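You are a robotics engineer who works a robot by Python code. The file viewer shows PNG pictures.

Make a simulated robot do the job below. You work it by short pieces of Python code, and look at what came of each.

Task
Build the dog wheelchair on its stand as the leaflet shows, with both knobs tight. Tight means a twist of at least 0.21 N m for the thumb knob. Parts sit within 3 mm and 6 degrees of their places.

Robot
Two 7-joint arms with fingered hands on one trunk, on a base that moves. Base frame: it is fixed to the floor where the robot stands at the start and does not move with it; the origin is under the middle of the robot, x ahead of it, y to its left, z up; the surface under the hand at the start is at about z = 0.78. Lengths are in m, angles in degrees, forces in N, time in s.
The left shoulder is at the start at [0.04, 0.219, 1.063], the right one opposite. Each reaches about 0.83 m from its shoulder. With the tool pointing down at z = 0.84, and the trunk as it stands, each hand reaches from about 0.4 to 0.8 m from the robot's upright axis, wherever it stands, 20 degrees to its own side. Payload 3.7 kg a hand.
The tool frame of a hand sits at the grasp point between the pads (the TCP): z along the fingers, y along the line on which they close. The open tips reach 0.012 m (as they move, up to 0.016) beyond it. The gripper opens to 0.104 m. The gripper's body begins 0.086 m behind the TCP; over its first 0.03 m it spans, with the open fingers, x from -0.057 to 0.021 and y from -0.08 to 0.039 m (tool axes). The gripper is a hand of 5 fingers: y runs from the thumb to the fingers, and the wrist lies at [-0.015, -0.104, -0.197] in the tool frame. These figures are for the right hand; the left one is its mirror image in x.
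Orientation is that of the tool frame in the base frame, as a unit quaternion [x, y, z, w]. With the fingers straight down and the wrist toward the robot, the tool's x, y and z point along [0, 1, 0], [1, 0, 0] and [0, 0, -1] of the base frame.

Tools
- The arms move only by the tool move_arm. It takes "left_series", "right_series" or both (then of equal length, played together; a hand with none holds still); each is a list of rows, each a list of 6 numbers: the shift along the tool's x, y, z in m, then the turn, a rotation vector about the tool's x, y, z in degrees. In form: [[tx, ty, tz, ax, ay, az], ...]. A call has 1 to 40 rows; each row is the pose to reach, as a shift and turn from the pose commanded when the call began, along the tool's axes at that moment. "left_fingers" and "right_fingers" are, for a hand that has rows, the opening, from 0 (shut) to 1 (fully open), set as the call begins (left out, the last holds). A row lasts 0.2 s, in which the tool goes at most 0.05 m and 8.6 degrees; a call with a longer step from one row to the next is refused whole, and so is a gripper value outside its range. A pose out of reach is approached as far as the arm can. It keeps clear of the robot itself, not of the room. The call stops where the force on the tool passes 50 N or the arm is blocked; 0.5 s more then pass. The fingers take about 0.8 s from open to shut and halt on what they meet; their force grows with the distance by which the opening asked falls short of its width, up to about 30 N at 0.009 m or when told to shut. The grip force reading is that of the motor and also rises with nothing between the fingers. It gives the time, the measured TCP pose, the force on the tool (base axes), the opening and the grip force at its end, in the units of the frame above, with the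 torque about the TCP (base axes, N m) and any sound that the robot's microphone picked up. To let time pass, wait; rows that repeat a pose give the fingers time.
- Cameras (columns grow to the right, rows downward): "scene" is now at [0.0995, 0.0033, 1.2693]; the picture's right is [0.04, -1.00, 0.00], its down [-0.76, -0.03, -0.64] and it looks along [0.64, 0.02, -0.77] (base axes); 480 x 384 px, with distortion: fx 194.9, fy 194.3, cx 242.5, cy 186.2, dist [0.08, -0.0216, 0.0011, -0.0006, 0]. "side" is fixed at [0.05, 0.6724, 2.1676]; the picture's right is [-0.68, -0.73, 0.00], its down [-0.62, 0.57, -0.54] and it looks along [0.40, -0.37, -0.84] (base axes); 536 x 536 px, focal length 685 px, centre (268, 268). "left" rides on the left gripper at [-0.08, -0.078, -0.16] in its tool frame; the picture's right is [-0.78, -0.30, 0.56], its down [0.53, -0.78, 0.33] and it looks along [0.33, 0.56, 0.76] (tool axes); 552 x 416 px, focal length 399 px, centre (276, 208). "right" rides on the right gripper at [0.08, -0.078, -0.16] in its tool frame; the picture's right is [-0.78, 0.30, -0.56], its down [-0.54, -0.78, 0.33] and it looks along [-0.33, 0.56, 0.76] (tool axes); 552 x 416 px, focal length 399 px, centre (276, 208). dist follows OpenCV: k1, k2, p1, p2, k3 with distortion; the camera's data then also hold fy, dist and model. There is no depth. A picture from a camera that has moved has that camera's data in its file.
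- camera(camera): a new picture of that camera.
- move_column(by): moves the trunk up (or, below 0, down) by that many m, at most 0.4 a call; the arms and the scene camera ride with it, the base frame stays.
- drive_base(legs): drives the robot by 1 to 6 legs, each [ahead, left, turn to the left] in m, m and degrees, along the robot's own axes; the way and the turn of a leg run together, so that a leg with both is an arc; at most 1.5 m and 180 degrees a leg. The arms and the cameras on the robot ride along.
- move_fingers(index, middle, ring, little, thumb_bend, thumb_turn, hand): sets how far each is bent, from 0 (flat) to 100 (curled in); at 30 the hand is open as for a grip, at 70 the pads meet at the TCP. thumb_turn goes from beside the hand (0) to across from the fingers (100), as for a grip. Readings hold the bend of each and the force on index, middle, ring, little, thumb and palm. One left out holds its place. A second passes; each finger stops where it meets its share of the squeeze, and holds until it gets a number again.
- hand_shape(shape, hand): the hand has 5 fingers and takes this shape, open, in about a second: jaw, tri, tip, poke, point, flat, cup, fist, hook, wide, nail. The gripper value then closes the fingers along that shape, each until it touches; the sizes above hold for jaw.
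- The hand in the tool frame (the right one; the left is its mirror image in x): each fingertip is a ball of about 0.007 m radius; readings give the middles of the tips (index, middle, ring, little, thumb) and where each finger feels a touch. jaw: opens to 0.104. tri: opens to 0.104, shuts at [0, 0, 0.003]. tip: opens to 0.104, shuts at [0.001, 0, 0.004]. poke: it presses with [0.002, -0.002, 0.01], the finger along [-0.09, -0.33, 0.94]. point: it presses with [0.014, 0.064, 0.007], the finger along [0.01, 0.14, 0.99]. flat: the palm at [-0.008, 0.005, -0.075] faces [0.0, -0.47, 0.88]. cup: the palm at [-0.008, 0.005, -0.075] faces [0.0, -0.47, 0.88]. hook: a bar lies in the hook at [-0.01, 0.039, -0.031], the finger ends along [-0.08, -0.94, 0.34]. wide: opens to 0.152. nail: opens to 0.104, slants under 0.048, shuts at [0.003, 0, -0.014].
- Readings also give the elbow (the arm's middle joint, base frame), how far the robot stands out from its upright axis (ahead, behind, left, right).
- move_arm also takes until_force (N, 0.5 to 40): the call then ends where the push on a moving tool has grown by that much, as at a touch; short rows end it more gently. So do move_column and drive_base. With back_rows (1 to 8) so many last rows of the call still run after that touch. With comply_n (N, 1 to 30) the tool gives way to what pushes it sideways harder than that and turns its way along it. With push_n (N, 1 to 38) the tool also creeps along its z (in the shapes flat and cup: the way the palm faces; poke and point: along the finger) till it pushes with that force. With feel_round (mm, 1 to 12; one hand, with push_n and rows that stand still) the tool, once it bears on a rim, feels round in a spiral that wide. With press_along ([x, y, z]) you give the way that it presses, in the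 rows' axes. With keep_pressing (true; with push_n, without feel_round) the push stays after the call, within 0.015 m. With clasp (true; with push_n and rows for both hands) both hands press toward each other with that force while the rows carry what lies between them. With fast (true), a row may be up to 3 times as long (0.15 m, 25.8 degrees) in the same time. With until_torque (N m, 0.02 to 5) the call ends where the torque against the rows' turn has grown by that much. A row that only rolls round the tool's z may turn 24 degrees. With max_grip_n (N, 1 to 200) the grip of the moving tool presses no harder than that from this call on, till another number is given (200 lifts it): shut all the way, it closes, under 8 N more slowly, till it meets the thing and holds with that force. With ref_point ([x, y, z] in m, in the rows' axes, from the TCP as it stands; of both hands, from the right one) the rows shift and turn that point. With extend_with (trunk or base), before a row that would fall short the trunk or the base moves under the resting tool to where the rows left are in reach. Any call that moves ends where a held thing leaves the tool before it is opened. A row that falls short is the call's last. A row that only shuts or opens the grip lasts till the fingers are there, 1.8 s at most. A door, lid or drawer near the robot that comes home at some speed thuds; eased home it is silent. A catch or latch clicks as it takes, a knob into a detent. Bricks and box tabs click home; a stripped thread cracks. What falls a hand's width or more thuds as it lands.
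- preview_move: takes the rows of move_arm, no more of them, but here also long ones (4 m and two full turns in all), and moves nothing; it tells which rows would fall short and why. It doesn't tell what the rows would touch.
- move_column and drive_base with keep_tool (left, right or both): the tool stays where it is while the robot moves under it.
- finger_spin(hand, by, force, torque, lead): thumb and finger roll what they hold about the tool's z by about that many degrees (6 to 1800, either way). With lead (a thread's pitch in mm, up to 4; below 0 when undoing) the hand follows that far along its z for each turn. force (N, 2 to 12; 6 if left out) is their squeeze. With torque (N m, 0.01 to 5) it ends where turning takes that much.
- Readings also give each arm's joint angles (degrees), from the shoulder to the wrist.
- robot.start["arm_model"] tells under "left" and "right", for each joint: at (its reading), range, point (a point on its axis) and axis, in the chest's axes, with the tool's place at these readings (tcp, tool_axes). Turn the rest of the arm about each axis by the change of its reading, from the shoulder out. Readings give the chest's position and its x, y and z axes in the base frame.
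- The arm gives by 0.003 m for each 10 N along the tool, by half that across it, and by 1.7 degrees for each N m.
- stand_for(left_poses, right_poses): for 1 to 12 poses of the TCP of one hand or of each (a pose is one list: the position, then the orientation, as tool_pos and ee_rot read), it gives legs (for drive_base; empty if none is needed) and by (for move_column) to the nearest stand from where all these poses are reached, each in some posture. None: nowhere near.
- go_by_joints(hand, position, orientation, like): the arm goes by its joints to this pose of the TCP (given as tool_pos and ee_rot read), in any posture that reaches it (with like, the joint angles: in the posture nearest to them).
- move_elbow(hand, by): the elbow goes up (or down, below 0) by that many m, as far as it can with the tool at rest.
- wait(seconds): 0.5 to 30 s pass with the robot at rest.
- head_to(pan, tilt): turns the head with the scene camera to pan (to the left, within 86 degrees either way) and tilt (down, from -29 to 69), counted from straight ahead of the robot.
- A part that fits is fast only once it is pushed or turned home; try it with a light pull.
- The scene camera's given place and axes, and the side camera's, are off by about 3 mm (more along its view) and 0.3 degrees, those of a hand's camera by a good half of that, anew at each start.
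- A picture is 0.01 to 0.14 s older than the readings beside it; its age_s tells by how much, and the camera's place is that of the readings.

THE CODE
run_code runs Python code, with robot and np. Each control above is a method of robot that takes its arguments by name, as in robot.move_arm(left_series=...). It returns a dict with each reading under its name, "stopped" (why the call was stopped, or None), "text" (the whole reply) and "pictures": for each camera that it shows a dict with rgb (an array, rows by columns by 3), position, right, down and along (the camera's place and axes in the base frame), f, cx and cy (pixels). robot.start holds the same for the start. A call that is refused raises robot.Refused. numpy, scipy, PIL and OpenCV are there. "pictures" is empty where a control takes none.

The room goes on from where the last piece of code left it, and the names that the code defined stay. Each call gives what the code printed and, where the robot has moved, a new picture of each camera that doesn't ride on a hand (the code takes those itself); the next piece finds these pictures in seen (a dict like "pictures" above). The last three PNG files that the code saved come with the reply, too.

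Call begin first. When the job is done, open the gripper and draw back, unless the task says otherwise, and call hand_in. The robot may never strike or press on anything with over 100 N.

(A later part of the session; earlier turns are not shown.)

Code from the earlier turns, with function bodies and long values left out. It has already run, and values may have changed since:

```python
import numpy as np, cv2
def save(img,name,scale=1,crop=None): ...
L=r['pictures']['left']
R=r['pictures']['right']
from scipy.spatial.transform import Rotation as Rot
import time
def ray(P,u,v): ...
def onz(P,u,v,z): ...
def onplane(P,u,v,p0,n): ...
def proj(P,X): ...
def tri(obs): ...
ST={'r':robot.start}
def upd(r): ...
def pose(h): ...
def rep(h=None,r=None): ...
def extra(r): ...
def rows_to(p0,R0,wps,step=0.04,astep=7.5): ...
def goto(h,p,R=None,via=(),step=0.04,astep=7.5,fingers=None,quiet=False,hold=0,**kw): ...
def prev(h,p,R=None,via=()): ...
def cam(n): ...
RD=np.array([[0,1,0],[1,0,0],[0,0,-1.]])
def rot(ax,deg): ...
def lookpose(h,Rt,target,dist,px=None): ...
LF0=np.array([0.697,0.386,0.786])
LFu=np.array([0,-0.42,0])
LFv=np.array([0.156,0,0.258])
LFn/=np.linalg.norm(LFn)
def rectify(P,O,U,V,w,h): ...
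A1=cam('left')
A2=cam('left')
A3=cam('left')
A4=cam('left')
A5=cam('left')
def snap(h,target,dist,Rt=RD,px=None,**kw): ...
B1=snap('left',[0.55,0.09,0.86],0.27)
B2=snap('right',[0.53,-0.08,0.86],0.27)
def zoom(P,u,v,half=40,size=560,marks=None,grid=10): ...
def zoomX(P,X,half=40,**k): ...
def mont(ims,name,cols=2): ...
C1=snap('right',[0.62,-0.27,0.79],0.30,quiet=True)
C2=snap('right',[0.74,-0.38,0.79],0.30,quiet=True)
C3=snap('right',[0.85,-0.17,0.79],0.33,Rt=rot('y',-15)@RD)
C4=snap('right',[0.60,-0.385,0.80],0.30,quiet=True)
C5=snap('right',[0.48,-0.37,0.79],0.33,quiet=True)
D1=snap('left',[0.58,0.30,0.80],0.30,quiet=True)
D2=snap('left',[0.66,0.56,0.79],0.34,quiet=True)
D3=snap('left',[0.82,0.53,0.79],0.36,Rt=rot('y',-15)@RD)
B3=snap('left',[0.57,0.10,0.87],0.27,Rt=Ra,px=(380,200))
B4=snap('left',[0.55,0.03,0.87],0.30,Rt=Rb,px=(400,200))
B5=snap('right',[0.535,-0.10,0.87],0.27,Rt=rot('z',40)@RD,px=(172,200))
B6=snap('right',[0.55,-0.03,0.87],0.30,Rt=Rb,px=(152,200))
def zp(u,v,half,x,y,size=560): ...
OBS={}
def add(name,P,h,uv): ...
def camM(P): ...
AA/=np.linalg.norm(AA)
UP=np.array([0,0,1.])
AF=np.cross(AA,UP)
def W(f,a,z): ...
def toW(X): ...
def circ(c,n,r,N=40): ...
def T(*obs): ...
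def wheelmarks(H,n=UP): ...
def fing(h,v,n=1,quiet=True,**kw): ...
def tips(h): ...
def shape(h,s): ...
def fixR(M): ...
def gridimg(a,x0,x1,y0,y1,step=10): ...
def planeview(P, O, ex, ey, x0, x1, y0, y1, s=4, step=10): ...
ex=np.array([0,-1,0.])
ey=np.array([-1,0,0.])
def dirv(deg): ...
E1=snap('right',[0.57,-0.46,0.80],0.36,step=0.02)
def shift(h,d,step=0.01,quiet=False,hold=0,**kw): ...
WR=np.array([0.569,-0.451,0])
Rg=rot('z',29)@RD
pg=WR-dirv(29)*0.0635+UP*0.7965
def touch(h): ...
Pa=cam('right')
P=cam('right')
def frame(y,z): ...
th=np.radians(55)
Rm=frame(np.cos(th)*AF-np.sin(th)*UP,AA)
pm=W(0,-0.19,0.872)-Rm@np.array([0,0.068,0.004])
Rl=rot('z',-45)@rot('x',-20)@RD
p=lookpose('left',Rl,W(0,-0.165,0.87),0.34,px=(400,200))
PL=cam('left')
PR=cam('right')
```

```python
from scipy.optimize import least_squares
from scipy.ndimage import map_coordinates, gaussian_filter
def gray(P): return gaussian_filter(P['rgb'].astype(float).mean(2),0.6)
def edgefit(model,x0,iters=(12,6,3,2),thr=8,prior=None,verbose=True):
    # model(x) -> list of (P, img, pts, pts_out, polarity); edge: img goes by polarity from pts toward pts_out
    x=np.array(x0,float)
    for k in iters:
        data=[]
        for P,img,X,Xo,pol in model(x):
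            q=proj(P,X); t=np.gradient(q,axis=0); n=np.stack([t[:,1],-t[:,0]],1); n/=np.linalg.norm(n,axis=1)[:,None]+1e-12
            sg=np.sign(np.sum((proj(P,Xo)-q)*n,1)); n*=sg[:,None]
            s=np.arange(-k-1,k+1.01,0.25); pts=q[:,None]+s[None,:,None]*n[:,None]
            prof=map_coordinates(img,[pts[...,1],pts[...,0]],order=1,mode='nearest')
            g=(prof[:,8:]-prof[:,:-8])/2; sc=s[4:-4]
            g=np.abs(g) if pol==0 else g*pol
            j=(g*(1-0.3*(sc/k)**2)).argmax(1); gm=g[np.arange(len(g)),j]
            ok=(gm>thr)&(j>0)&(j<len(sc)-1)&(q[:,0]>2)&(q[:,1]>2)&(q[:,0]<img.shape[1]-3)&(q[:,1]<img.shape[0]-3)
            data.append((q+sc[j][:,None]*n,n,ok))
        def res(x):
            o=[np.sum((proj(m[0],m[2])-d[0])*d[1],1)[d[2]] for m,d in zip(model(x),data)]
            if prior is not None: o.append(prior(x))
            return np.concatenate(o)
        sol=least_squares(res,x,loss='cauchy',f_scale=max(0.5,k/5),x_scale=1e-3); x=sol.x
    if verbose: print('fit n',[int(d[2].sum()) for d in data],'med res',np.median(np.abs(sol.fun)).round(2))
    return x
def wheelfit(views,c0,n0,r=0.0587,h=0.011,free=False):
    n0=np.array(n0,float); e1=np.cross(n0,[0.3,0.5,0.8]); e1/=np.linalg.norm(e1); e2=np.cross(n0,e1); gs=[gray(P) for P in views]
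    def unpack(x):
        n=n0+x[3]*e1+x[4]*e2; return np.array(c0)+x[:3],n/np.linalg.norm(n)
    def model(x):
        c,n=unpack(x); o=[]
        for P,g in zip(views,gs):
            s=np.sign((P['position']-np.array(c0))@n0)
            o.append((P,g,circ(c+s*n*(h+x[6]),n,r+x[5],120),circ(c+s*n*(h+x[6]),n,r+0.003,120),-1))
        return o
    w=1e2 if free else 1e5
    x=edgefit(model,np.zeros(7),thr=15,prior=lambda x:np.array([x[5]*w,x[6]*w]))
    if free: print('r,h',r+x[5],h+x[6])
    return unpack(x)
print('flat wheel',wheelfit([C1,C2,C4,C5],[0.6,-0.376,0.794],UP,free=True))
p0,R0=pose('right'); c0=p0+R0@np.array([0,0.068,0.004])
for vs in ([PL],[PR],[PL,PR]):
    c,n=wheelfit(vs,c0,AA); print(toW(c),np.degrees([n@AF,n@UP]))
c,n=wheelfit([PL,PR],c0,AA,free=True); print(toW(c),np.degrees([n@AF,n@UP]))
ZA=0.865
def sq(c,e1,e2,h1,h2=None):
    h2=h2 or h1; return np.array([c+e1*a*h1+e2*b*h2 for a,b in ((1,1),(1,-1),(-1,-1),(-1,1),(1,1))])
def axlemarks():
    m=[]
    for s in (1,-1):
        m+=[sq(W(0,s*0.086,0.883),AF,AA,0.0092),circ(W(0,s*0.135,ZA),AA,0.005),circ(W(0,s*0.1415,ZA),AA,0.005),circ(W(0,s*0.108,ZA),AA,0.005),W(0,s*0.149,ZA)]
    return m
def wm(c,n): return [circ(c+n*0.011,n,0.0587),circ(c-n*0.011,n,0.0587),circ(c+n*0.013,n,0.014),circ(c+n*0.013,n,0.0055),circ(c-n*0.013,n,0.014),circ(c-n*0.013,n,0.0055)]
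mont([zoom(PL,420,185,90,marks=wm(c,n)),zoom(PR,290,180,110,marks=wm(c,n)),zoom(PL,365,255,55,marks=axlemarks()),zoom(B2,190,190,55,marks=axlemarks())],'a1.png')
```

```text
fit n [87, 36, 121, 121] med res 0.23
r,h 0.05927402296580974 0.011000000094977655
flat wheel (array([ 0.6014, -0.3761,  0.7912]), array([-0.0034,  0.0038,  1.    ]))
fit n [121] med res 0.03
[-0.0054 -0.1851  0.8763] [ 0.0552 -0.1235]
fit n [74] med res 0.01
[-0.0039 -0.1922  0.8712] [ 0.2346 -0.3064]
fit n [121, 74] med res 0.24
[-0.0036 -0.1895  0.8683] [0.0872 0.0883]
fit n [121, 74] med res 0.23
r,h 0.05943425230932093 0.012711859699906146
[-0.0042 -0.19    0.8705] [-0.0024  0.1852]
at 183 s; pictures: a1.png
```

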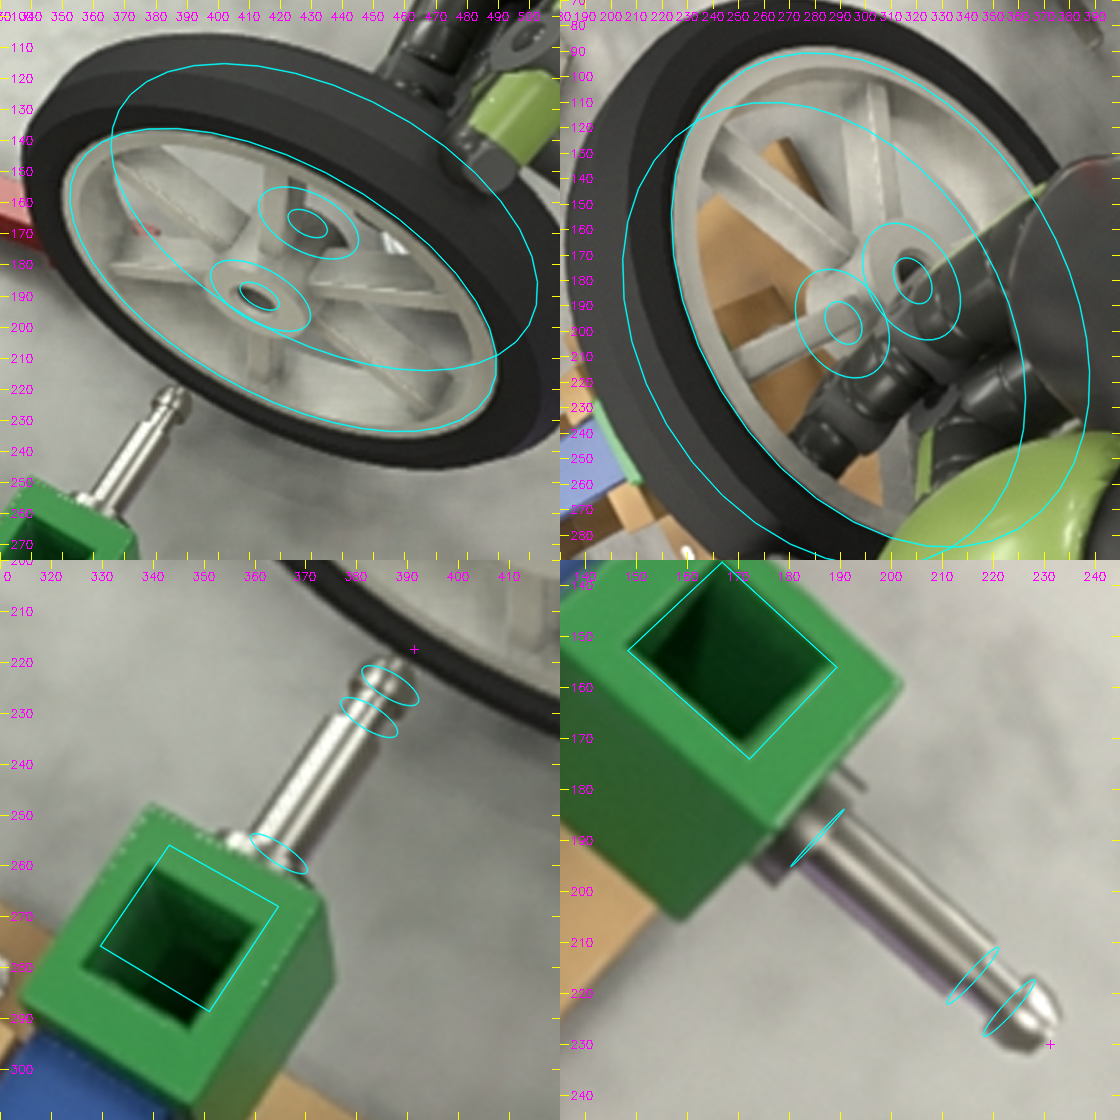

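```python
PICS=[(P,'left') for P in (L,A1,A2,A3,A4,A5,B1,B3,B4,D1,D2,D3,PL)]+[(P,'right') for P in (R,B2,C1,C2,C3,C4,C5,B5,B6,E1,PR)]
def planeimg(P,O,e1,e2,w,h,res):
    uu,vv=np.meshgrid(np.arange(w)*res,np.arange(h)*res)
    X=O+uu.reshape(-1,1)*e1+vv.reshape(-1,1)*e2
    q=proj(P,X).astype(np.float32).reshape(h,w,2); dep=((X-P['position'])@P['along']).reshape(h,w)
    g=P['rgb'].astype(np.float32).mean(2)
    a=cv2.remap(g,q[...,0],q[...,1],cv2.INTER_LINEAR)
    gx=np.linalg.norm(np.gradient(q,axis=1),axis=2); gy=np.linalg.norm(np.gradient(q,axis=0),axis=2)
    ok=(dep>0.05)&(q[...,0]>1)&(q[...,0]<550)&(q[...,1]>1)&(q[...,1]<414)&(np.minimum(gx,gy)>0.45*res/0.001)
    return a,ok,np.minimum(gx,gy)
def tracks(pics,O,e1,e2,w,h,res,half,minv,thr,smooth):
    ims=[]
    for P,_ in pics:
        a,ok,sc=planeimg(P,O,e1,e2,w,h,res); b=cv2.GaussianBlur(a,(0,0),smooth)-cv2.GaussianBlur(a,(0,0),7)
        ims.append((b,ok&(cv2.GaussianBlur(a,(0,0),1)>minv),sc))
    out=[];m=7
    for y in range(half+m,h-half-m,half):
        for x in range(half+m,w-half-m,half):
            vis=[i for i,(b,ok,sc) in enumerate(ims) if ok[y-half-m:y+half+m,x-half-m:x+half+m].all()]
            if len(vis)<2: continue
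            best=[]
            for ref in sorted(vis,key=lambda i:-ims[i][2][y,x])[:2]:
                t=ims[ref][0][y-half:y+half,x-half:x+half]
                gy,gx=np.gradient(t); ev=np.linalg.eigvalsh([[np.sum(gx*gx),np.sum(gx*gy)],[np.sum(gx*gy),np.sum(gy*gy)]])
                if ev[0]<0.2*ev[1]: continue
                tr=[(ref,x,y)]
                for i in vis:
                    if i==ref: continue
                    c=cv2.matchTemplate(ims[i][0][y-half-m:y+half+m,x-half-m:x+half+m],t,cv2.TM_CCOEFF_NORMED)
                    j,k=np.unravel_index(c.argmax(),c.shape)
                    if c[j,k]<thr or j in(0,2*m) or k in (0,2*m): continue
                    dx=0.5*(c[j,k-1]-c[j,k+1])/(c[j,k-1]-2*c[j,k]+c[j,k+1]); dy=0.5*(c[j-1,k]-c[j+1,k])/(c[j-1,k]-2*c[j,k]+c[j+1,k])
                    tr.append((i,x+k-m+dx,y+j-m+dy))
                if len(tr)>len(best): best=tr
            if len(best)>1: out.append([(i,*proj(pics[i][0],O+e1*a*res+e2*b*res)[0]) for i,a,b in best])
    return out
t0=time.time()
def alltracks(pics):
    TT=tracks(pics,np.array([0.36,-0.62,0.78]),np.array([1,0,0.]),np.array([0,1,0.]),620,1240,0.001,16,95,0.8,1.2)
    TL=tracks(pics,LF0,LFu/np.linalg.norm(LFu),LFv/np.linalg.norm(LFv),420,300,0.001,14,-1,0.88,0.8)
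    return TT,TL
TT,TL=alltracks(PICS)
print(len(TT),len(TL),time.time()-t0)
cnt=np.zeros((2,len(PICS)),int)
for k,TR in enumerate((TT,TL)):
    for t in TR:
        for i,u,v in t: cnt[k,i]+=1
print(cnt)
```

```text
453 340 7.988935470581055
[[ 69   4   0   0  16  10  38 105  36  20  18  19 135 218 158  46  40  35  51  60 108  17  71  12]
 [227  99 156 132 138  90 103  80 194  10   0   0   0   6   0   0   0   0   0   0  23  52   0   0]]
at 183 s; pictures: none, as the robot has not moved
```

```python
from scipy.sparse import lil_matrix
def corr(P,d,e=None):
    M=camM(P); M=fixR(M); o=P['position']+M@d[:3]; M=M@Rot.from_rotvec(d[3:]).as_matrix()
    if e is not None: o=o+e[:3]; M=Rot.from_rotvec(e[3:]).as_matrix()@M
    Q=dict(P); Q.update(position=o,right=M[:,0],down=M[:,1],along=M[:,2],cx=275.5,cy=207.5); return Q
def calibrate(pics,TT,TL,extra_obs=None):
    obs=[(j,i,u,v) for j,t in enumerate(TT+TL+(extra_obs or [])) for i,u,v in t]; obs=np.array(obs); J=obs[:,0].astype(int); I=obs[:,1].astype(int)
    kind=np.array([0]*len(TT)+[1]*len(TL)+[2]*len(extra_obs or [])); N=len(pics); NT=len(kind)
    dc=np.stack([(obs[:,2]-275.5)/399.1,(obs[:,3]-207.5)/399.1,np.ones(len(obs))],1); dc/=np.linalg.norm(dc,axis=1)[:,None]
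    def res(x,ret=False):
        Ps=[corr(P,x[0:6] if h=='left' else x[6:12],x[16+6*i:22+6*i]) for i,(P,h) in enumerate(pics)]
        O=np.array([P['position'] for P in Ps])[I]; D=np.einsum('nij,nj->ni',np.array([camM(P) for P in Ps])[I],dc)
        nl=LFn+np.array([0.5,0,0.86])*x[13]+np.array([0,1,0])*x[14]; nl/=np.linalg.norm(nl)
        A=np.zeros((NT,3,3));b=np.zeros((NT,3)); Mx=np.eye(3)-D[:,:,None]*D[:,None,:]
        np.add.at(A,J,Mx); np.add.at(b,J,np.einsum('nij,nj->ni',Mx,O))
        for k,n,c in ((0,UP,0.78+x[12]),(1,nl,nl@LF0+x[15])):
            A[kind==k]+=1e3*np.outer(n,n); b[kind==k]+=1e3*n*c
        X=np.linalg.solve(A,b[...,None])[...,0]; V=X[J]-O; r=np.einsum('nij,nj->ni',Mx,V)/np.linalg.norm(V,axis=1)[:,None]*399
        if ret: return Ps,X,np.linalg.norm(r,axis=1)
        nr=np.linalg.norm(r,axis=1)[:,None]/0.4; r=r/0.4*np.sqrt(np.log1p(nr**2)+1e-12)/(nr+1e-6)*0.6
        sm=np.array([.002]*3+[np.radians(.2)]*3); se=np.array([.0005]*3+[np.radians(.08)]*3)
        return np.concatenate([r.ravel(),x[:6]/sm,x[6:12]/sm,(x[16:].reshape(-1,6)/se).ravel()])
    sol=least_squares(res,np.zeros(16+6*N),x_scale=1e-3,max_nfev=40)
    x=sol.x; Ps,X,r=res(x,True); cov=np.linalg.inv(sol.jac.T@sol.jac); sd=np.sqrt(np.diag(cov))
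    print('med',np.median(r),'p90',np.percentile(r,90))
    for k,h in ((0,'left'),(6,'right')): print(h,x[k:k+3]*1000,np.degrees(x[k+3:k+6]),'sd',sd[k:k+3]*1000,np.degrees(sd[k+3:k+6]))
    print('table z',0.78+x[12],sd[12],'leaf',x[13:16]); e=x[16:].reshape(-1,6); print('noise',e[:,:3].std(0)*1000,np.degrees(e[:,3:].std(0)))
    return x,Ps,X
idx={id(P):i for i,(P,h) in enumerate(PICS)}
EO=[[(idx[id(P)],u,v) for P,h,u,v in o] for o in OBS.values()]
t0=time.time(); xc,PS,XS=calibrate(PICS,TT,TL,EO); print(time.time()-t0)
for n,X in zip(OBS,XS[-8:]): print(n,X,toW(X))
```

```text
med 0.10265021665129555 p90 0.3569426603365336
left [ 2.9508 -1.4798  4.9994] [ 0.0621 -0.0548 -0.0912] sd [0.5226 0.5237 0.5663] [0.0575 0.0607 0.0471]
right [-0.4547 -1.0097  2.3936] [-0.103  -0.062   0.0822] sd [0.6192 0.5955 0.5788] [0.0687 0.0711 0.0581]
table z 0.7799046845414571 0.0005627224023634312 leaf [-0.0196 -0.0154 -0.0021]
noise [0.3498 0.2588 0.2875] [0.0247 0.0318 0.0268]
16.995189666748047
rFO [0.5789 0.0918 0.8823] [0.0095 0.094  0.8823]
rFI [0.5751 0.0732 0.883 ] [0.0091 0.075  0.883 ]
rNI [0.5572 0.0761 0.8837] [-0.009   0.0747  0.8837]
rNO [0.5604 0.0943 0.8835] [-0.0091  0.0932  0.8835]
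gFI [ 0.5482 -0.0766  0.8831] [ 0.0093 -0.0771  0.8831]
gFO [ 0.5452 -0.0942  0.8828] [ 0.0094 -0.095   0.8828]
gNO [ 0.5274 -0.0909  0.8829] [-0.0087 -0.095   0.8829]
gNI [ 0.5305 -0.0734  0.8832] [-0.0088 -0.0772  0.8832]
at 183 s; pictures: none, as the robot has not moved
```

```python
CAL={'left':xc[:6].copy(),'right':xc[6:12].copy()}; ZT=0.780
CP={id(P):Q for (P,h),Q in zip(PICS,PS)}
def cc(P): return CP[id(P)]
RAW=[]
def cam(n):
    P=robot.camera(camera=n)['pictures'][n]
    if n in CAL: RAW.append((P,n)); return corr(P,CAL[n])
    return P
def seg(a,b,n=12,m=0.15): return a+(b-a)*np.linspace(m,1-m,n)[:,None]
def sqedges(P,g,c,e1,e2,h1,h2,pol,n=12):
    o=[]
    for ea,eb,ha,hb in ((e1,e2,h1,h2),(-e1,e2,h1,h2),(e2,e1,h2,h1),(-e2,e1,h2,h1)):
        X=seg(c+ea*ha-eb*hb,c+ea*ha+eb*hb,n); o.append((P,g,X,X+ea*0.001,pol))
    return o
def chan(P,w): return gaussian_filter(P['rgb'].astype(float)@np.array(w,float),0.6)
vr=[cc(P) for P in (B1,B3,B4,B6)]; vg=[cc(P) for P in (R,B2,B5,B6,PL)]
gr=[chan(P,(1,0,0)) for P in vr]; gg=[chan(P,(0,1,0)) for P in vg]
def model(x):
    a=np.array([np.sin(x[3]),np.cos(x[3]),0]); f=np.cross(a,UP); o=[]
    for P,g in zip(vr,gr): o+=sqedges(P,g,x[:3]+a*x[4]+UP*x[6],f,a,x[5],x[5],1)
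    for P,g in zip(vg,gg): o+=sqedges(P,g,x[:3]-a*x[4]-UP*x[6],f,a,x[5],x[5],1)
    return o
x=edgefit(model,[0.5528,0.0,0.883,np.radians(10.24),0.085,0.0092,0],iters=(3,2),thr=5,verbose=False); print(x,np.degrees(x[3]))
AC=x[:3].copy(); AA=np.array([np.sin(x[3]),np.cos(x[3]),0]); AF=np.cross(AA,UP)
for nm,obs in dict(Lgs=[(B1,330,172,36,216,320),(B3,360,240,36,809,331)],Lge=[(B1,330,172,36,158,345),(B3,360,240,36,767,404)],Ltip=[(B1,330,172,36,92,378),(B3,360,240,36,728,462)],
   Rgs=[(B2,205,208,36,364,897),(B5,180,240,36,848,921)],Rge=[(B2,205,208,36,420,946),(B5,180,240,36,866,1000)],Rtip=[(B2,205,208,36,475,995),(B5,180,240,36,880,1065)]).items():
    X,e=T(*[(cc(o[0]),)+o[1:] for o in obs]); print(nm,toW(X),e)
print('flat wheel',wheelfit([cc(P) for P in (C1,C2,C4,C5)],[0.6,-0.376,0.792],UP,free=True))
print('flat wheel L',wheelfit([cc(P) for P in (L,D1)],[0.578,0.3,0.792],UP,r=0.0593))
c,n=wheelfit([cc(PL),cc(PR)],c0,AA,free=True); print(toW(c),np.degrees([n@AF,n@UP]))
for vs in ([PL],[PR]):
    c,n=wheelfit([cc(P) for P in vs],c0,AA,r=0.0593,h=0.011); print(toW(c),np.degrees([n@AF,n@UP]))
```

```text
[0.553  0.0001 0.8829 0.1773 0.085  0.0089 0.0001] 10.160462011525926
Lgs [-0.0009  0.1333  0.8664] [0.0012 0.0012]
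Lge [0.0004 0.1403 0.8641] [0.4149 0.4149]
Ltip [-0.0011  0.1462  0.8667] [0.0899 0.0899]
Rgs [-0.0003 -0.1338  0.865 ] [0.2814 0.2814]
Rge [ 0.     -0.1404  0.8644] [0.3377 0.3377]
Rtip [-0.0013 -0.1463  0.8668] [0.1469 0.1469]
fit n [87, 46, 121, 121] med res 0.24
r,h 0.05907547319262937 0.010999999563315785
flat wheel (array([ 0.6022, -0.3765,  0.79  ]), array([-0.0035,  0.0029,  1.    ]))
fit n [121, 121] med res 0.02
flat wheel L (array([0.5784, 0.2979, 0.7903]), array([0.0019, 0.003 , 1.    ]))
fit n [121, 74] med res 0.01
r,h 0.059116386898002825 0.009798784098211602
[-0.0042 -0.1894  0.8691] [ 0.1325 -0.0786]
fit n [121] med res 0.01
[-0.004  -0.191   0.8686] [ 0.1294 -0.1398]
fit n [74] med res 0.03
[-0.0041 -0.1873  0.8682] [ 0.2193 -0.2196]
at 183 s; pictures: none, as the robot has not moved
```

```python
def axlemarks():
    m=[]
    for s in (1,-1):
        m+=[sq(W(0,s*0.085,0.883),AF,AA,0.009),circ(W(0,s*0.1335,ZA),AA,0.005),circ(W(0,s*0.1405,ZA),AA,0.005),circ(W(0,s*0.107,ZA),AA,0.005),W(0,s*0.148,ZA)]
    return m
def wm(c,n): return [circ(c+n*0.0098,n,0.0591),circ(c-n*0.0098,n,0.0591),circ(c+n*0.012,n,0.014),circ(c+n*0.012,n,0.0055),circ(c-n*0.012,n,0.014),circ(c-n*0.012,n,0.0055)]
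shift('right',AF*0.0042-UP*0.0041+AA*0.024,0.008)
PL2=cam('left');PR2=cam('right')
c,n=wheelfit([PL2,PR2],W(0,-0.1654,ZA),AA,r=0.0591,h=0.0098); print(toW(c),np.degrees([n@AF,n@UP]))
for v in (PL2,PR2):
    c1,n1=wheelfit([v],W(0,-0.1654,ZA),AA,r=0.0591,h=0.0098); print(toW(c1),np.degrees([n1@AF,n1@UP]))
mont([zoomX(PL2,W(0,-0.13,ZA),55,marks=axlemarks()+wm(c,n)),zoom(cc(B2),190,190,55,marks=axlemarks()),zoom(cc(B6),240,275,45,marks=axlemarks()),zoom(cc(B1),340,160,50,marks=axlemarks())],'a1.png')
```

```text
right pos [ 0.4891 -0.1594  0.9246] q [0.693, 0.151, 0.271, -0.651] F [0.5, -0.3, -1.5] M [0.01, 0.05, -0.02] gap 0.0156 grip 30.1 ff [28.3, 0.0, 0.0, 0.0, 27.1, 0.0] J [69.0, 72.4, -77.1, 114.0, 108.5, -29.4, 106.8]
>> right joints allow a turn about the tool's z of: [120.0, -360.0]
fit n [118, 75] med res 0.24
[ 0.0008 -0.1649  0.8648] [-0.282  -0.0836]
fit n [118] med res 0.23
[ 0.0003 -0.1638  0.8674] [-0.0712 -0.3605]
fit n [75] med res 0.1
[ 0.001  -0.1642  0.8642] [-0.1467 -0.3693]
at 185 s; pictures: scene, side, a1.png
```

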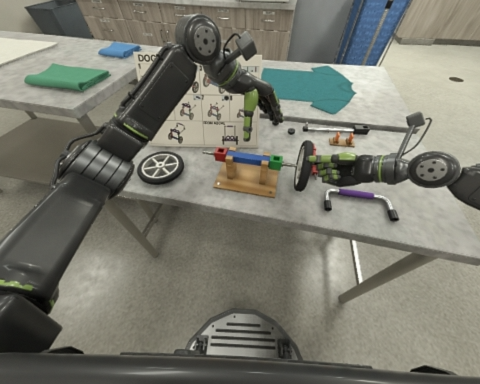

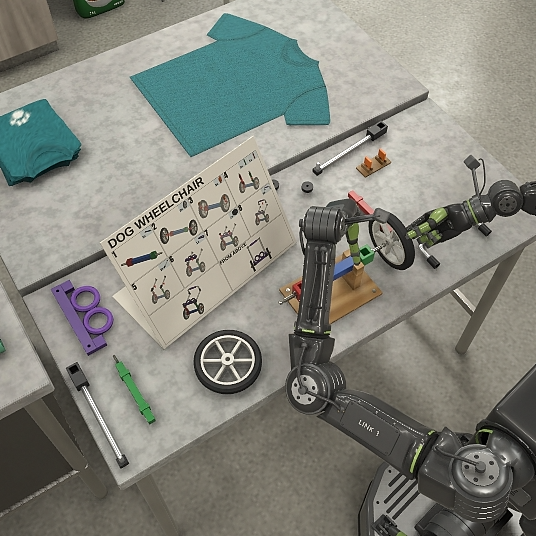

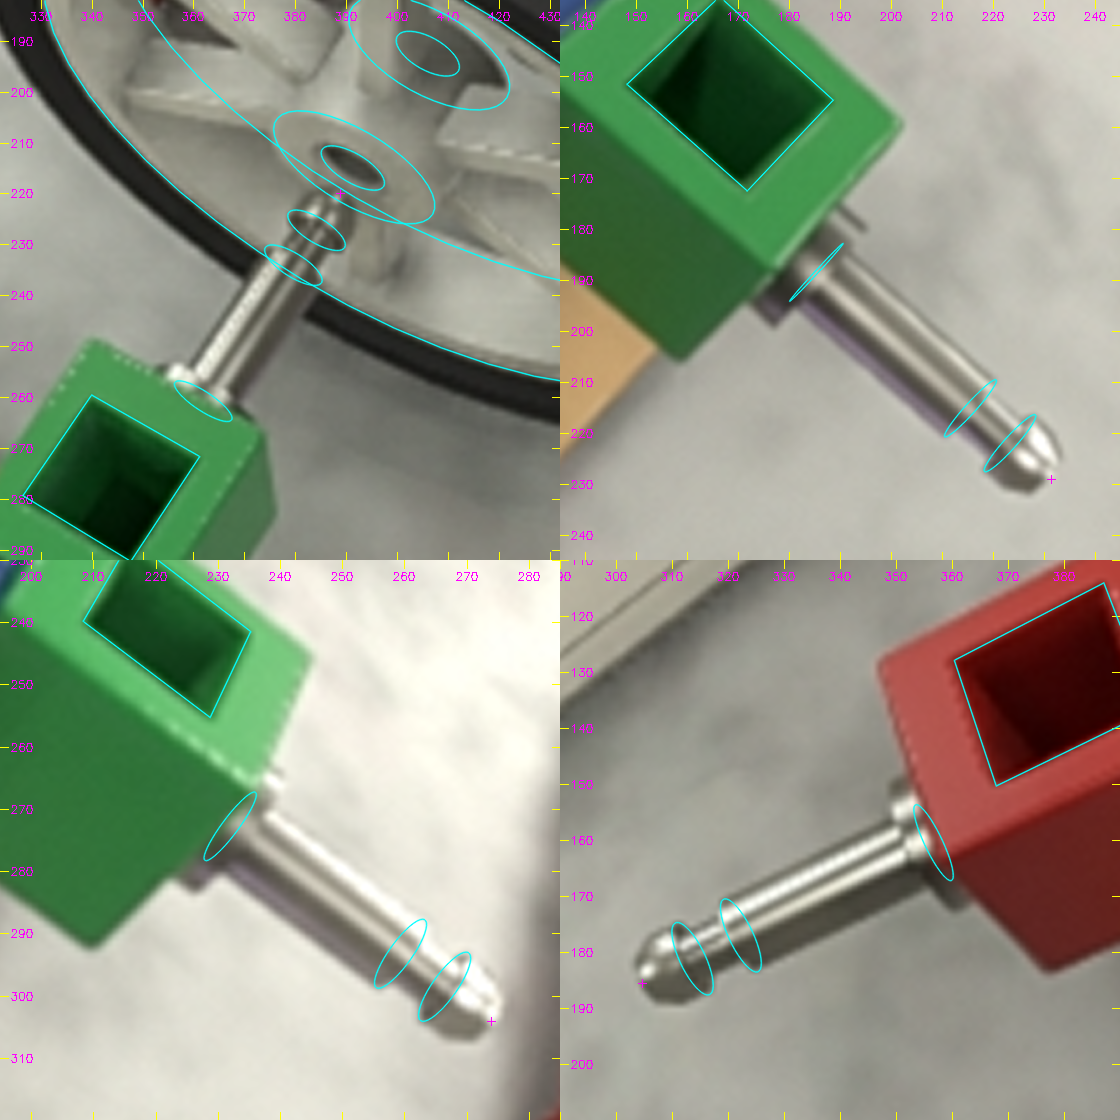

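```python
shift('right',-AF*0.0005+AA*0.002,0.004,quiet=True)
shift('right',AA*0.020,0.002,until_force=4,hold=0)
def wcheck(a):
    global PL2,PR2
    PL2=cam('left');PR2=cam('right')
    c,n=wheelfit([PL2,PR2],W(0,a,ZA),AA,r=0.0591,h=0.0098); print(toW(c),np.degrees([n@AF,n@UP])); return c,n
p0,R0=pose('right'); a=toW(p0+R0@np.array([0,0.068,0.004]))[1]; print(a)
c,n=wcheck(a)
mont([zoomX(PL2,W(0,-0.13,ZA),80),zoomX(PR2,W(0,-0.13,ZA),80)],'a1.png')
```

```text
right pos [ 0.4932 -0.1365  0.9227] q [0.692, 0.152, 0.272, -0.651] F [0.8, -0.4, -1.2] M [0.01, 0.05, 0.0] gap 0.0156 grip 29.8 ff [28.0, 0.0, 0.0, 0.0, 26.9, 0.0] J [70.4, 69.3, -78.6, 114.7, 101.6, -28.4, 114.4]
>> right joints allow a turn about the tool's z of: [120.0, -360.0]
-0.14135243298007197
fit n [117, 74] med res 0.24
[ 0.0004 -0.1424  0.8643] [ 0.0279 -0.5305]
at 188 s; pictures: scene, side, a1.png
```

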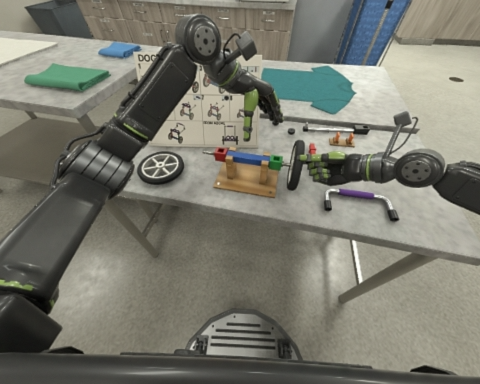

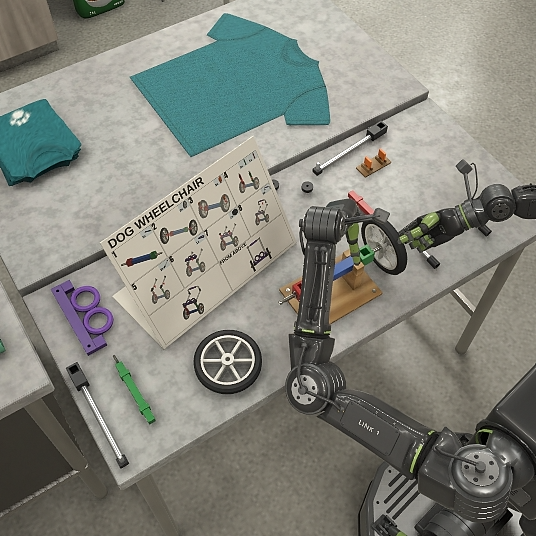

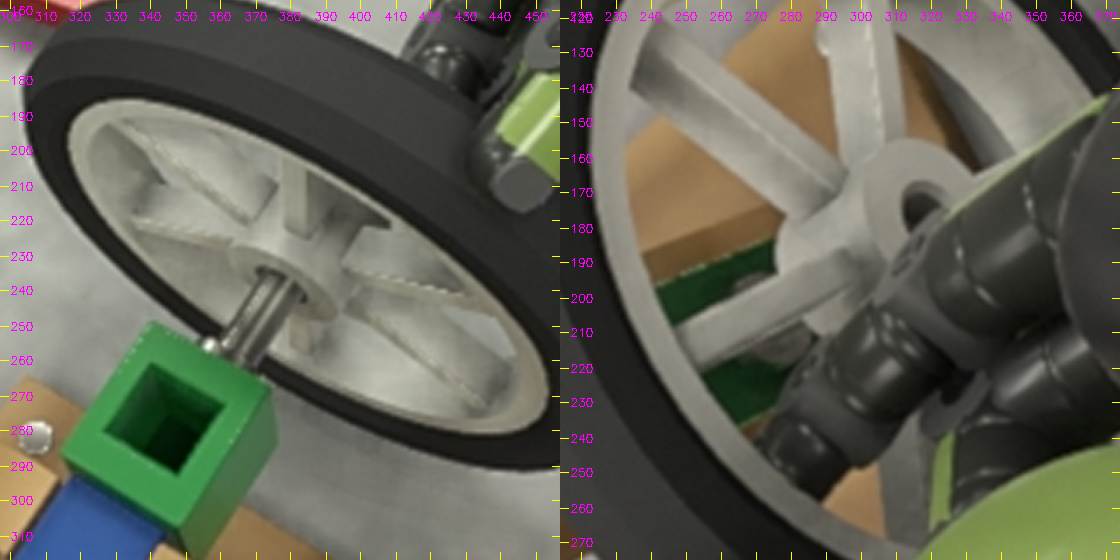

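```python
shift('right',AA*0.018+UP*0.0003,0.002,until_force=4,quiet=False)
shift('right',AA*0.006,0.001,until_force=2.0)
p0,R0=pose('right'); a=toW(p0+R0@np.array([0,0.068,0.004]))[1]; print(a)
c,n=wcheck(a)
mont([zoomX(PL2,W(0,-0.13,ZA),80,marks=axlemarks()),zoomX(PR2,W(0,-0.13,ZA),80)],'a1.png')
```

```text
right pos [ 0.4963 -0.1204  0.9245] q [0.693, 0.151, 0.271, -0.651] F [-0.1, 0.3, -0.6] M [-0.01, 0.06, 0.03] gap 0.0156 grip 29.8 ff [27.9, 0.1, 0.1, 0.0, 26.9, 0.0] J [71.4, 66.7, -79.6, 115.0, 95.9, -27.9, 120.7]
>> right joints allow a turn about the tool's z of: [120.0, -360.0]
right pos [ 0.4973 -0.1146  0.9228] q [0.693, 0.151, 0.271, -0.651] F [-0.1, 1.0, -1.6] M [-0.02, 0.06, -0.02] gap 0.0157 grip 30.4 ff [28.0, 0.0, 0.0, 0.0, 27.1, 0.0] J [71.6, 65.9, -79.8, 115.1, 94.1, -27.8, 122.7]
>> right joints allow a turn about the tool's z of: [120.0, -360.0]
-0.11917768488976141
fit n [106, 75] med res 0.24
[-0.0004 -0.1196  0.8643] [ 0.401  -0.9534]
at 192 s; pictures: scene, side, a1.png
```

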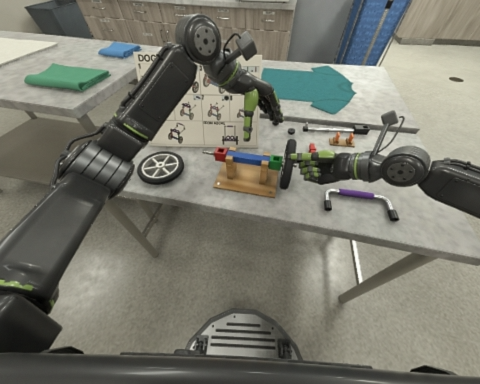

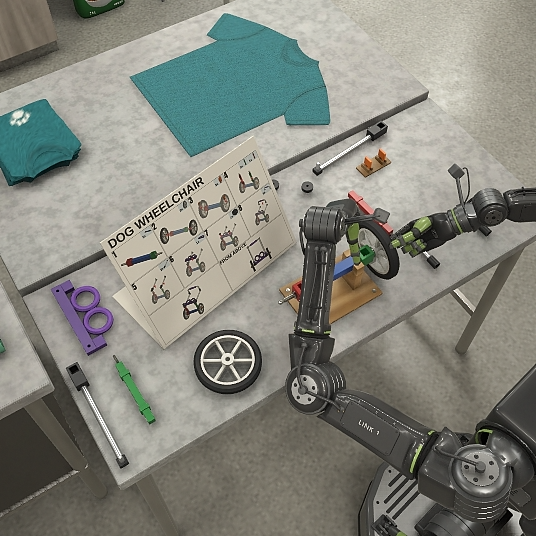

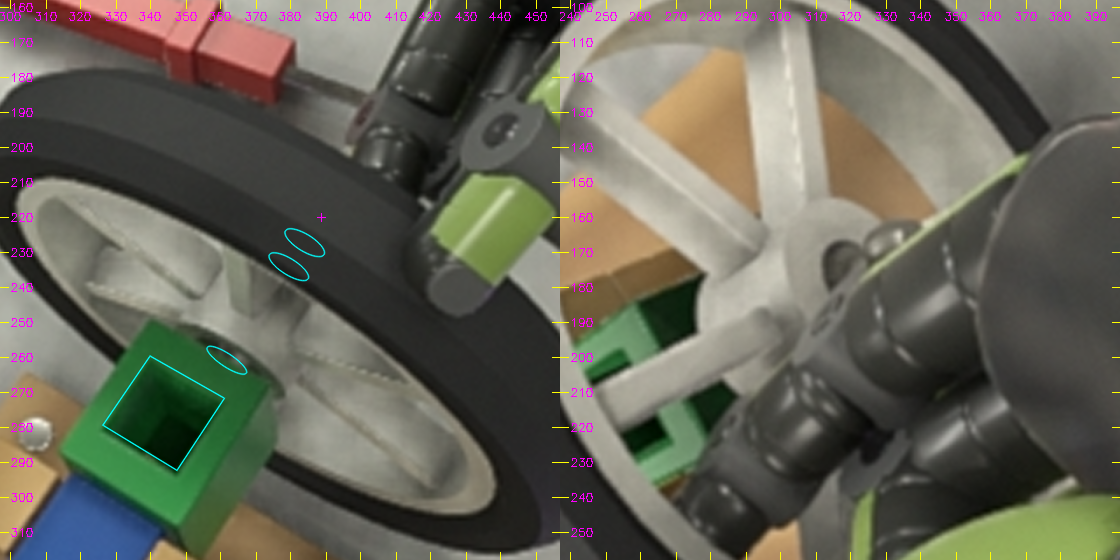

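```python
shift('right',AA*0.001,0.0005,hold=3)
c,n=wcheck(-0.1196)
```

```text
right pos [ 0.4964 -0.1129  0.9245] q [0.693, 0.151, 0.272, -0.65] F [-0.5, -1.3, -1.8] M [-0.04, 0.05, 0.0] gap 0.0157 grip 29.8 ff [28.5, 0.0, 0.1, 0.0, 26.7, 0.0] J [71.8, 65.8, -79.9, 115.2, 93.7, -27.9, 123.2]
>> right joints allow a turn about the tool's z of: [120.0, -360.0]
fit n [104, 75] med res 0.24
[-0.0009 -0.1201  0.8625] [ 0.4344 -1.7014]
at 193 s; pictures: scene, side
```

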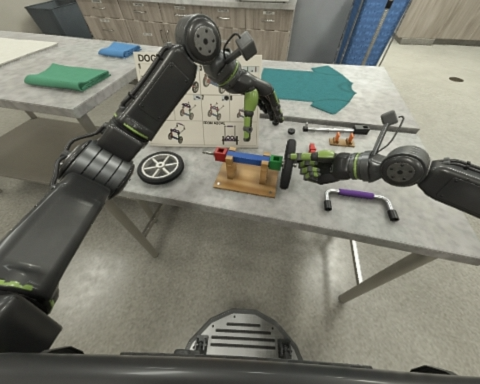

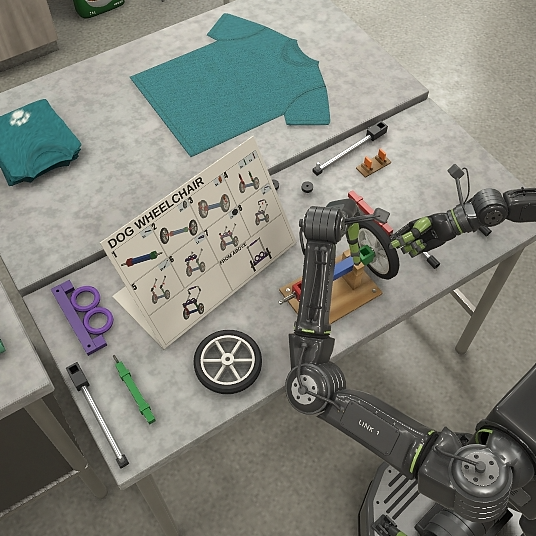

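```python
shift('right',-AA*0.0012,0.001,quiet=True)
fing('right',0.35,n=3,quiet=False)
shift('right',-AA*0.045,0.005,until_force=3)
shift('right',-AA*0.03+UP*0.03,0.02,quiet=True)
c,n=wcheck(-0.12)
mont([zoomX(PL2,W(0,-0.12,ZA),80,marks=axlemarks()),zoomX(PR2,W(0,-0.135,ZA),40,marks=axlemarks()[5:])],'a1.png');save(PR2,'a2.png',2)
```

```text
right pos [ 0.4963 -0.1129  0.9243] q [0.693, 0.153, 0.272, -0.65] F [-0.2, -1.2, 0.4] M [0.03, 0.01, 0.02] gap 0.0364 grip 0.1 ff [0.0, 0.0, 0.0, 0.0, 0.0, 0.0] J [71.6, 65.8, -79.8, 115.1, 93.9, -27.7, 122.8]
>> right joints allow a turn about the tool's z of: [120.0, -360.0]
right pos [ 0.4884 -0.1584  0.9233] q [0.693, 0.153, 0.272, -0.65] F [0.6, -0.2, 0.1] M [0.02, -0.02, -0.02] gap 0.0364 grip 0.0 ff [0.1, 0.1, 0.0, 0.0, 0.0, 0.1] J [67.8, 72.2, -76.0, 114.1, 107.5, -29.5, 107.5]
>> right joints allow a turn about the tool's z of: [120.0, -360.0]
fit n [106, 85] med res 0.23
[-0.0003 -0.1196  0.8637] [ 0.8801 -0.2696]
at 198 s; pictures: scene, side, a1.png, a2.png
```

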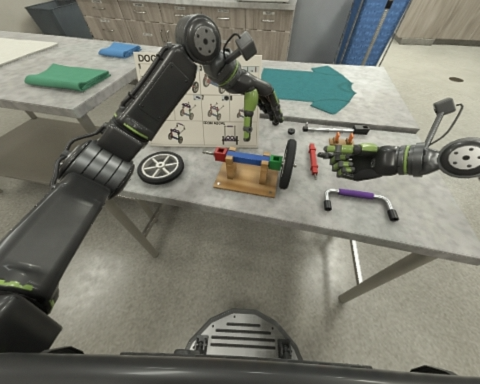

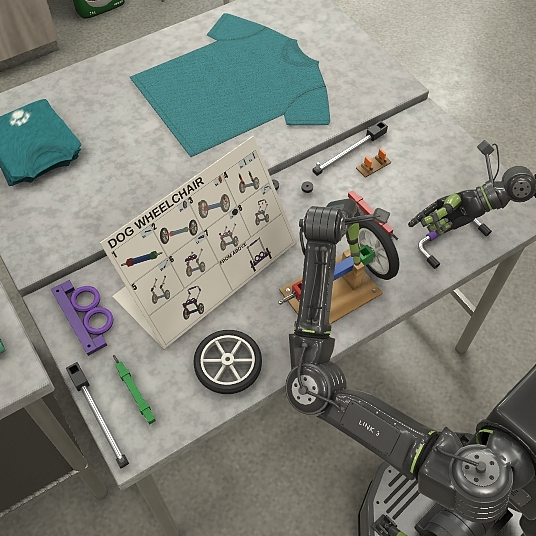

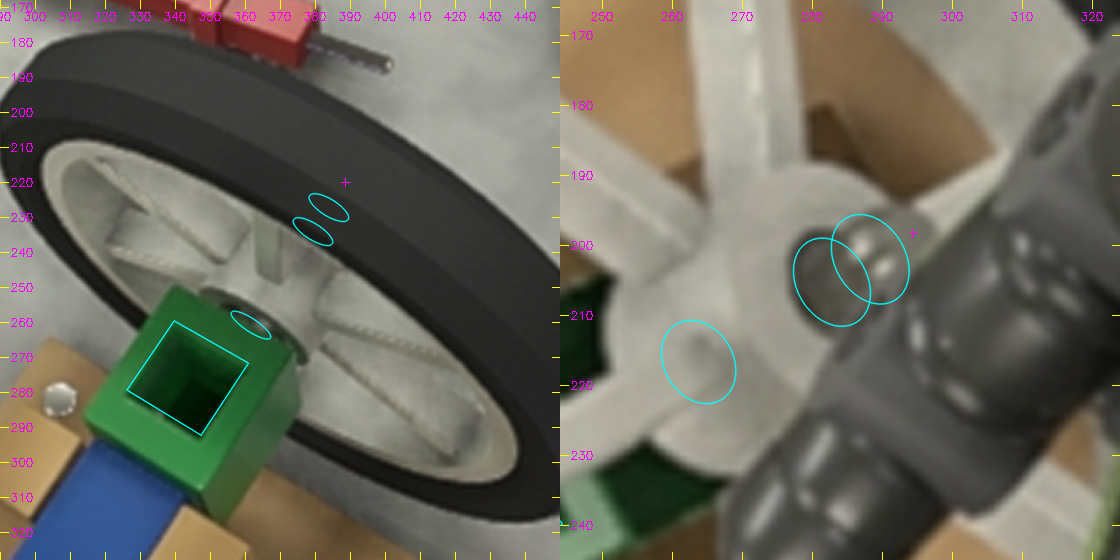

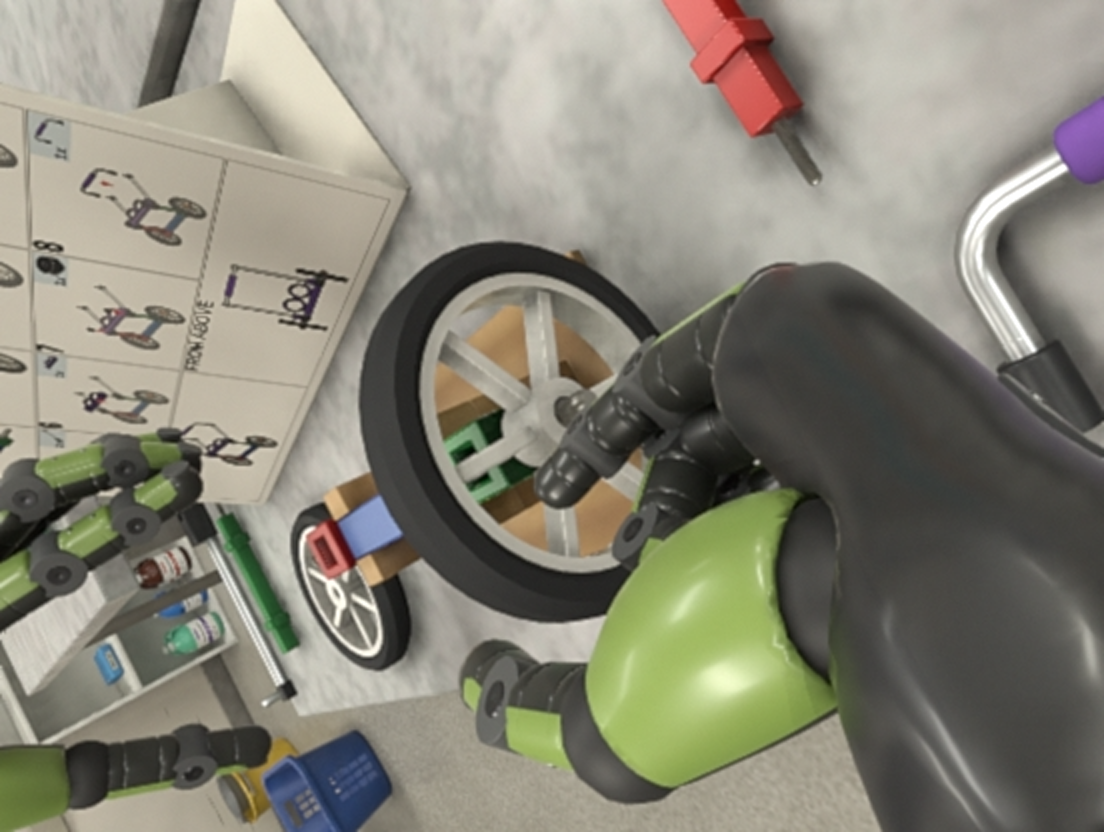

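```python
goto('right',[0.5,-0.33,1.0],RD,via=[(pose('right')[0]-AA*0.04+UP*0.04,None)],quiet=True)
WL=np.array([0.5784,0.298,0]); yawL=-43
Rg=rot('z',yawL)@RD
goto('left',WL-dirv(yawL)*0.0635+UP*0.92,Rg,via=[([0.53,0.2,1.0],None)],step=0.03)
shape('left','tip'); fing('left',0.33)
goto('left',WL-dirv(yawL)*0.0635+UP*0.85,Rg,step=0.015)
P=cam('left')
c,n=wheelfit([P],WL+UP*0.792,UP,r=0.0591,h=0.0098); print(c,n)
save(planeview(P,WL+UP*0.802,ex,ey,-100,100,-100,100,s=3.5),'a1.png')
```

```text
left pos [0.5309 0.3408 0.9207] q [0.917, 0.398, 0.0, 0.002] F [-0.1, -0.1, -0.1] M [0.0, -0.05, -0.01] gap 0.1037 grip 0.1 ff [0.1, 0.0, 0.0, 0.0, 0.0, 0.1] J [57.5, 55.5, -30.1, 86.1, 83.8, -85.4, -24.3]
>> left joints allow a turn about the tool's z of: [70.0, -200.0]
left pos [0.5322 0.3417 0.8484] q [0.917, 0.398, 0.001, -0.002] F [0.8, 0.6, -0.1] M [-0.02, 0.0, 0.0] gap 0.036 grip 0.1 ff [0.1, 0.1, 0.0, 0.0, 0.0, 0.1] J [48.1, 55.6, -30.4, 86.5, 81.9, -77.0, -27.6]
>> left joints allow a turn about the tool's z of: [80.0, -210.0]
fit n [95] med res 0.03
[0.5777 0.298  0.7914] [0.0002 0.003  1.    ]
at 210 s; pictures: scene, side, a1.png
```

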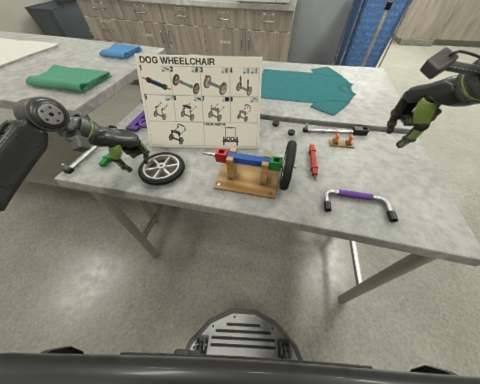

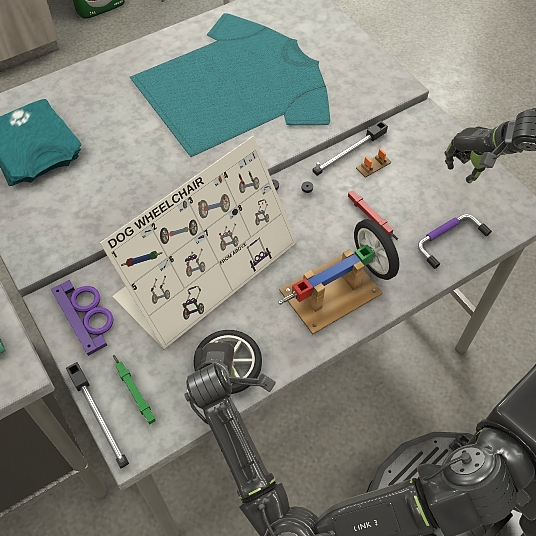

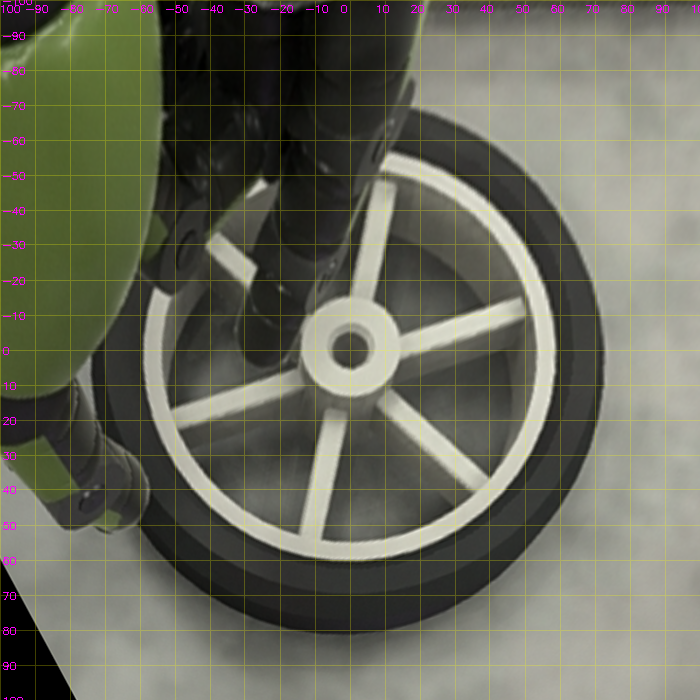

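```python
yawL=-42; Rg=rot('z',yawL)@RD
pg=np.array([0.578,0.298,0])-dirv(yawL)*0.0632+UP*0.7955
goto('left',pg+UP*0.025,Rg,step=0.015,quiet=True)
goto('left',pg,Rg,step=0.005,until_force=4)
r=fing('left',0,n=1,quiet=False)
touch('left'); Pa=cam('left')
shift('left',[0,0,0.04],0.008,hold=3)
touch('left')
P=cam('left'); mont([Pa['rgb'],P['rgb']],'a1.png')
p0,R0=pose('left'); c,n=wheelfit([P],p0+R0@np.array([0,0.066,0.006]),UP,r=0.0591,h=0.0098); print(R0.T@(c-p0),R0.T@n)
th=np.radians(55)
RmL=frame(np.cos(th)*AF-np.sin(th)*UP,-AA)
```

```text
left pos [0.5296 0.3413 0.7965] q [0.913, 0.408, -0.001, -0.001] F [0.4, 0.9, 0.3] M [0.01, 0.0, 0.02] gap 0.036 grip 0.1 ff [0.0, 0.0, 0.0, 0.0, 0.1, 0.0] J [41.3, 55.1, -30.7, 86.2, 80.1, -70.3, -28.9]
>> left joints allow a turn about the tool's z of: [90.0, -110.0]
left pos [0.5294 0.3415 0.7967] q [0.913, 0.408, -0.001, 0.0] F [-0.4, 0.2, -0.1] M [-0.03, -0.01, 0.0] gap 0.0121 grip 29.8 ff [28.4, 0.1, 0.1, 0.0, 28.8, 0.0] J [41.2, 55.2, -30.6, 86.2, 80.2, -70.2, -28.9]
>> left joints allow a turn about the tool's z of: [90.0, -110.0]
['left_touch: [[-0.001, 0.0091, 0.0039], -, -, -, [-0.0004, -0.0117, 0.0026]]'] [[-0.9, 11.7, 3.7], [8.9, -4.2, -51.3], [24.7, -7.4, -60.3], [36.3, -7.0, -65.5], [0.5, -15.1, 2.3]]
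left pos [0.5298 0.3396 0.8347] q [0.913, 0.408, -0.001, 0.003] F [-0.4, 0.7, -1.1] M [0.06, 0.03, 0.03] gap 0.0116 grip 30.0 ff [28.9, 0.0, 0.0, 0.1, 28.9, 0.0] J [45.2, 56.1, -29.7, 88.1, 81.3, -74.7, -26.2]
>> left joints allow a turn about the tool's z of: [90.0, -200.0]
['left_touch: [[-0.0014, 0.0097, 0.004], -, -, -, [-0.0016, -0.0099, 0.003]]'] [[-0.2, 13.3, 4.5], [7.9, -2.7, -58.9], [24.9, -4.3, -66.6], [37.7, -5.0, -70.2], [0.5, -15.1, 2.3]]
fit n [81] med res 0.03
[-0.0003  0.0636  0.0066] [-0.0079  0.0421 -0.9991]
at 216 s; pictures: scene, side, a1.png
```

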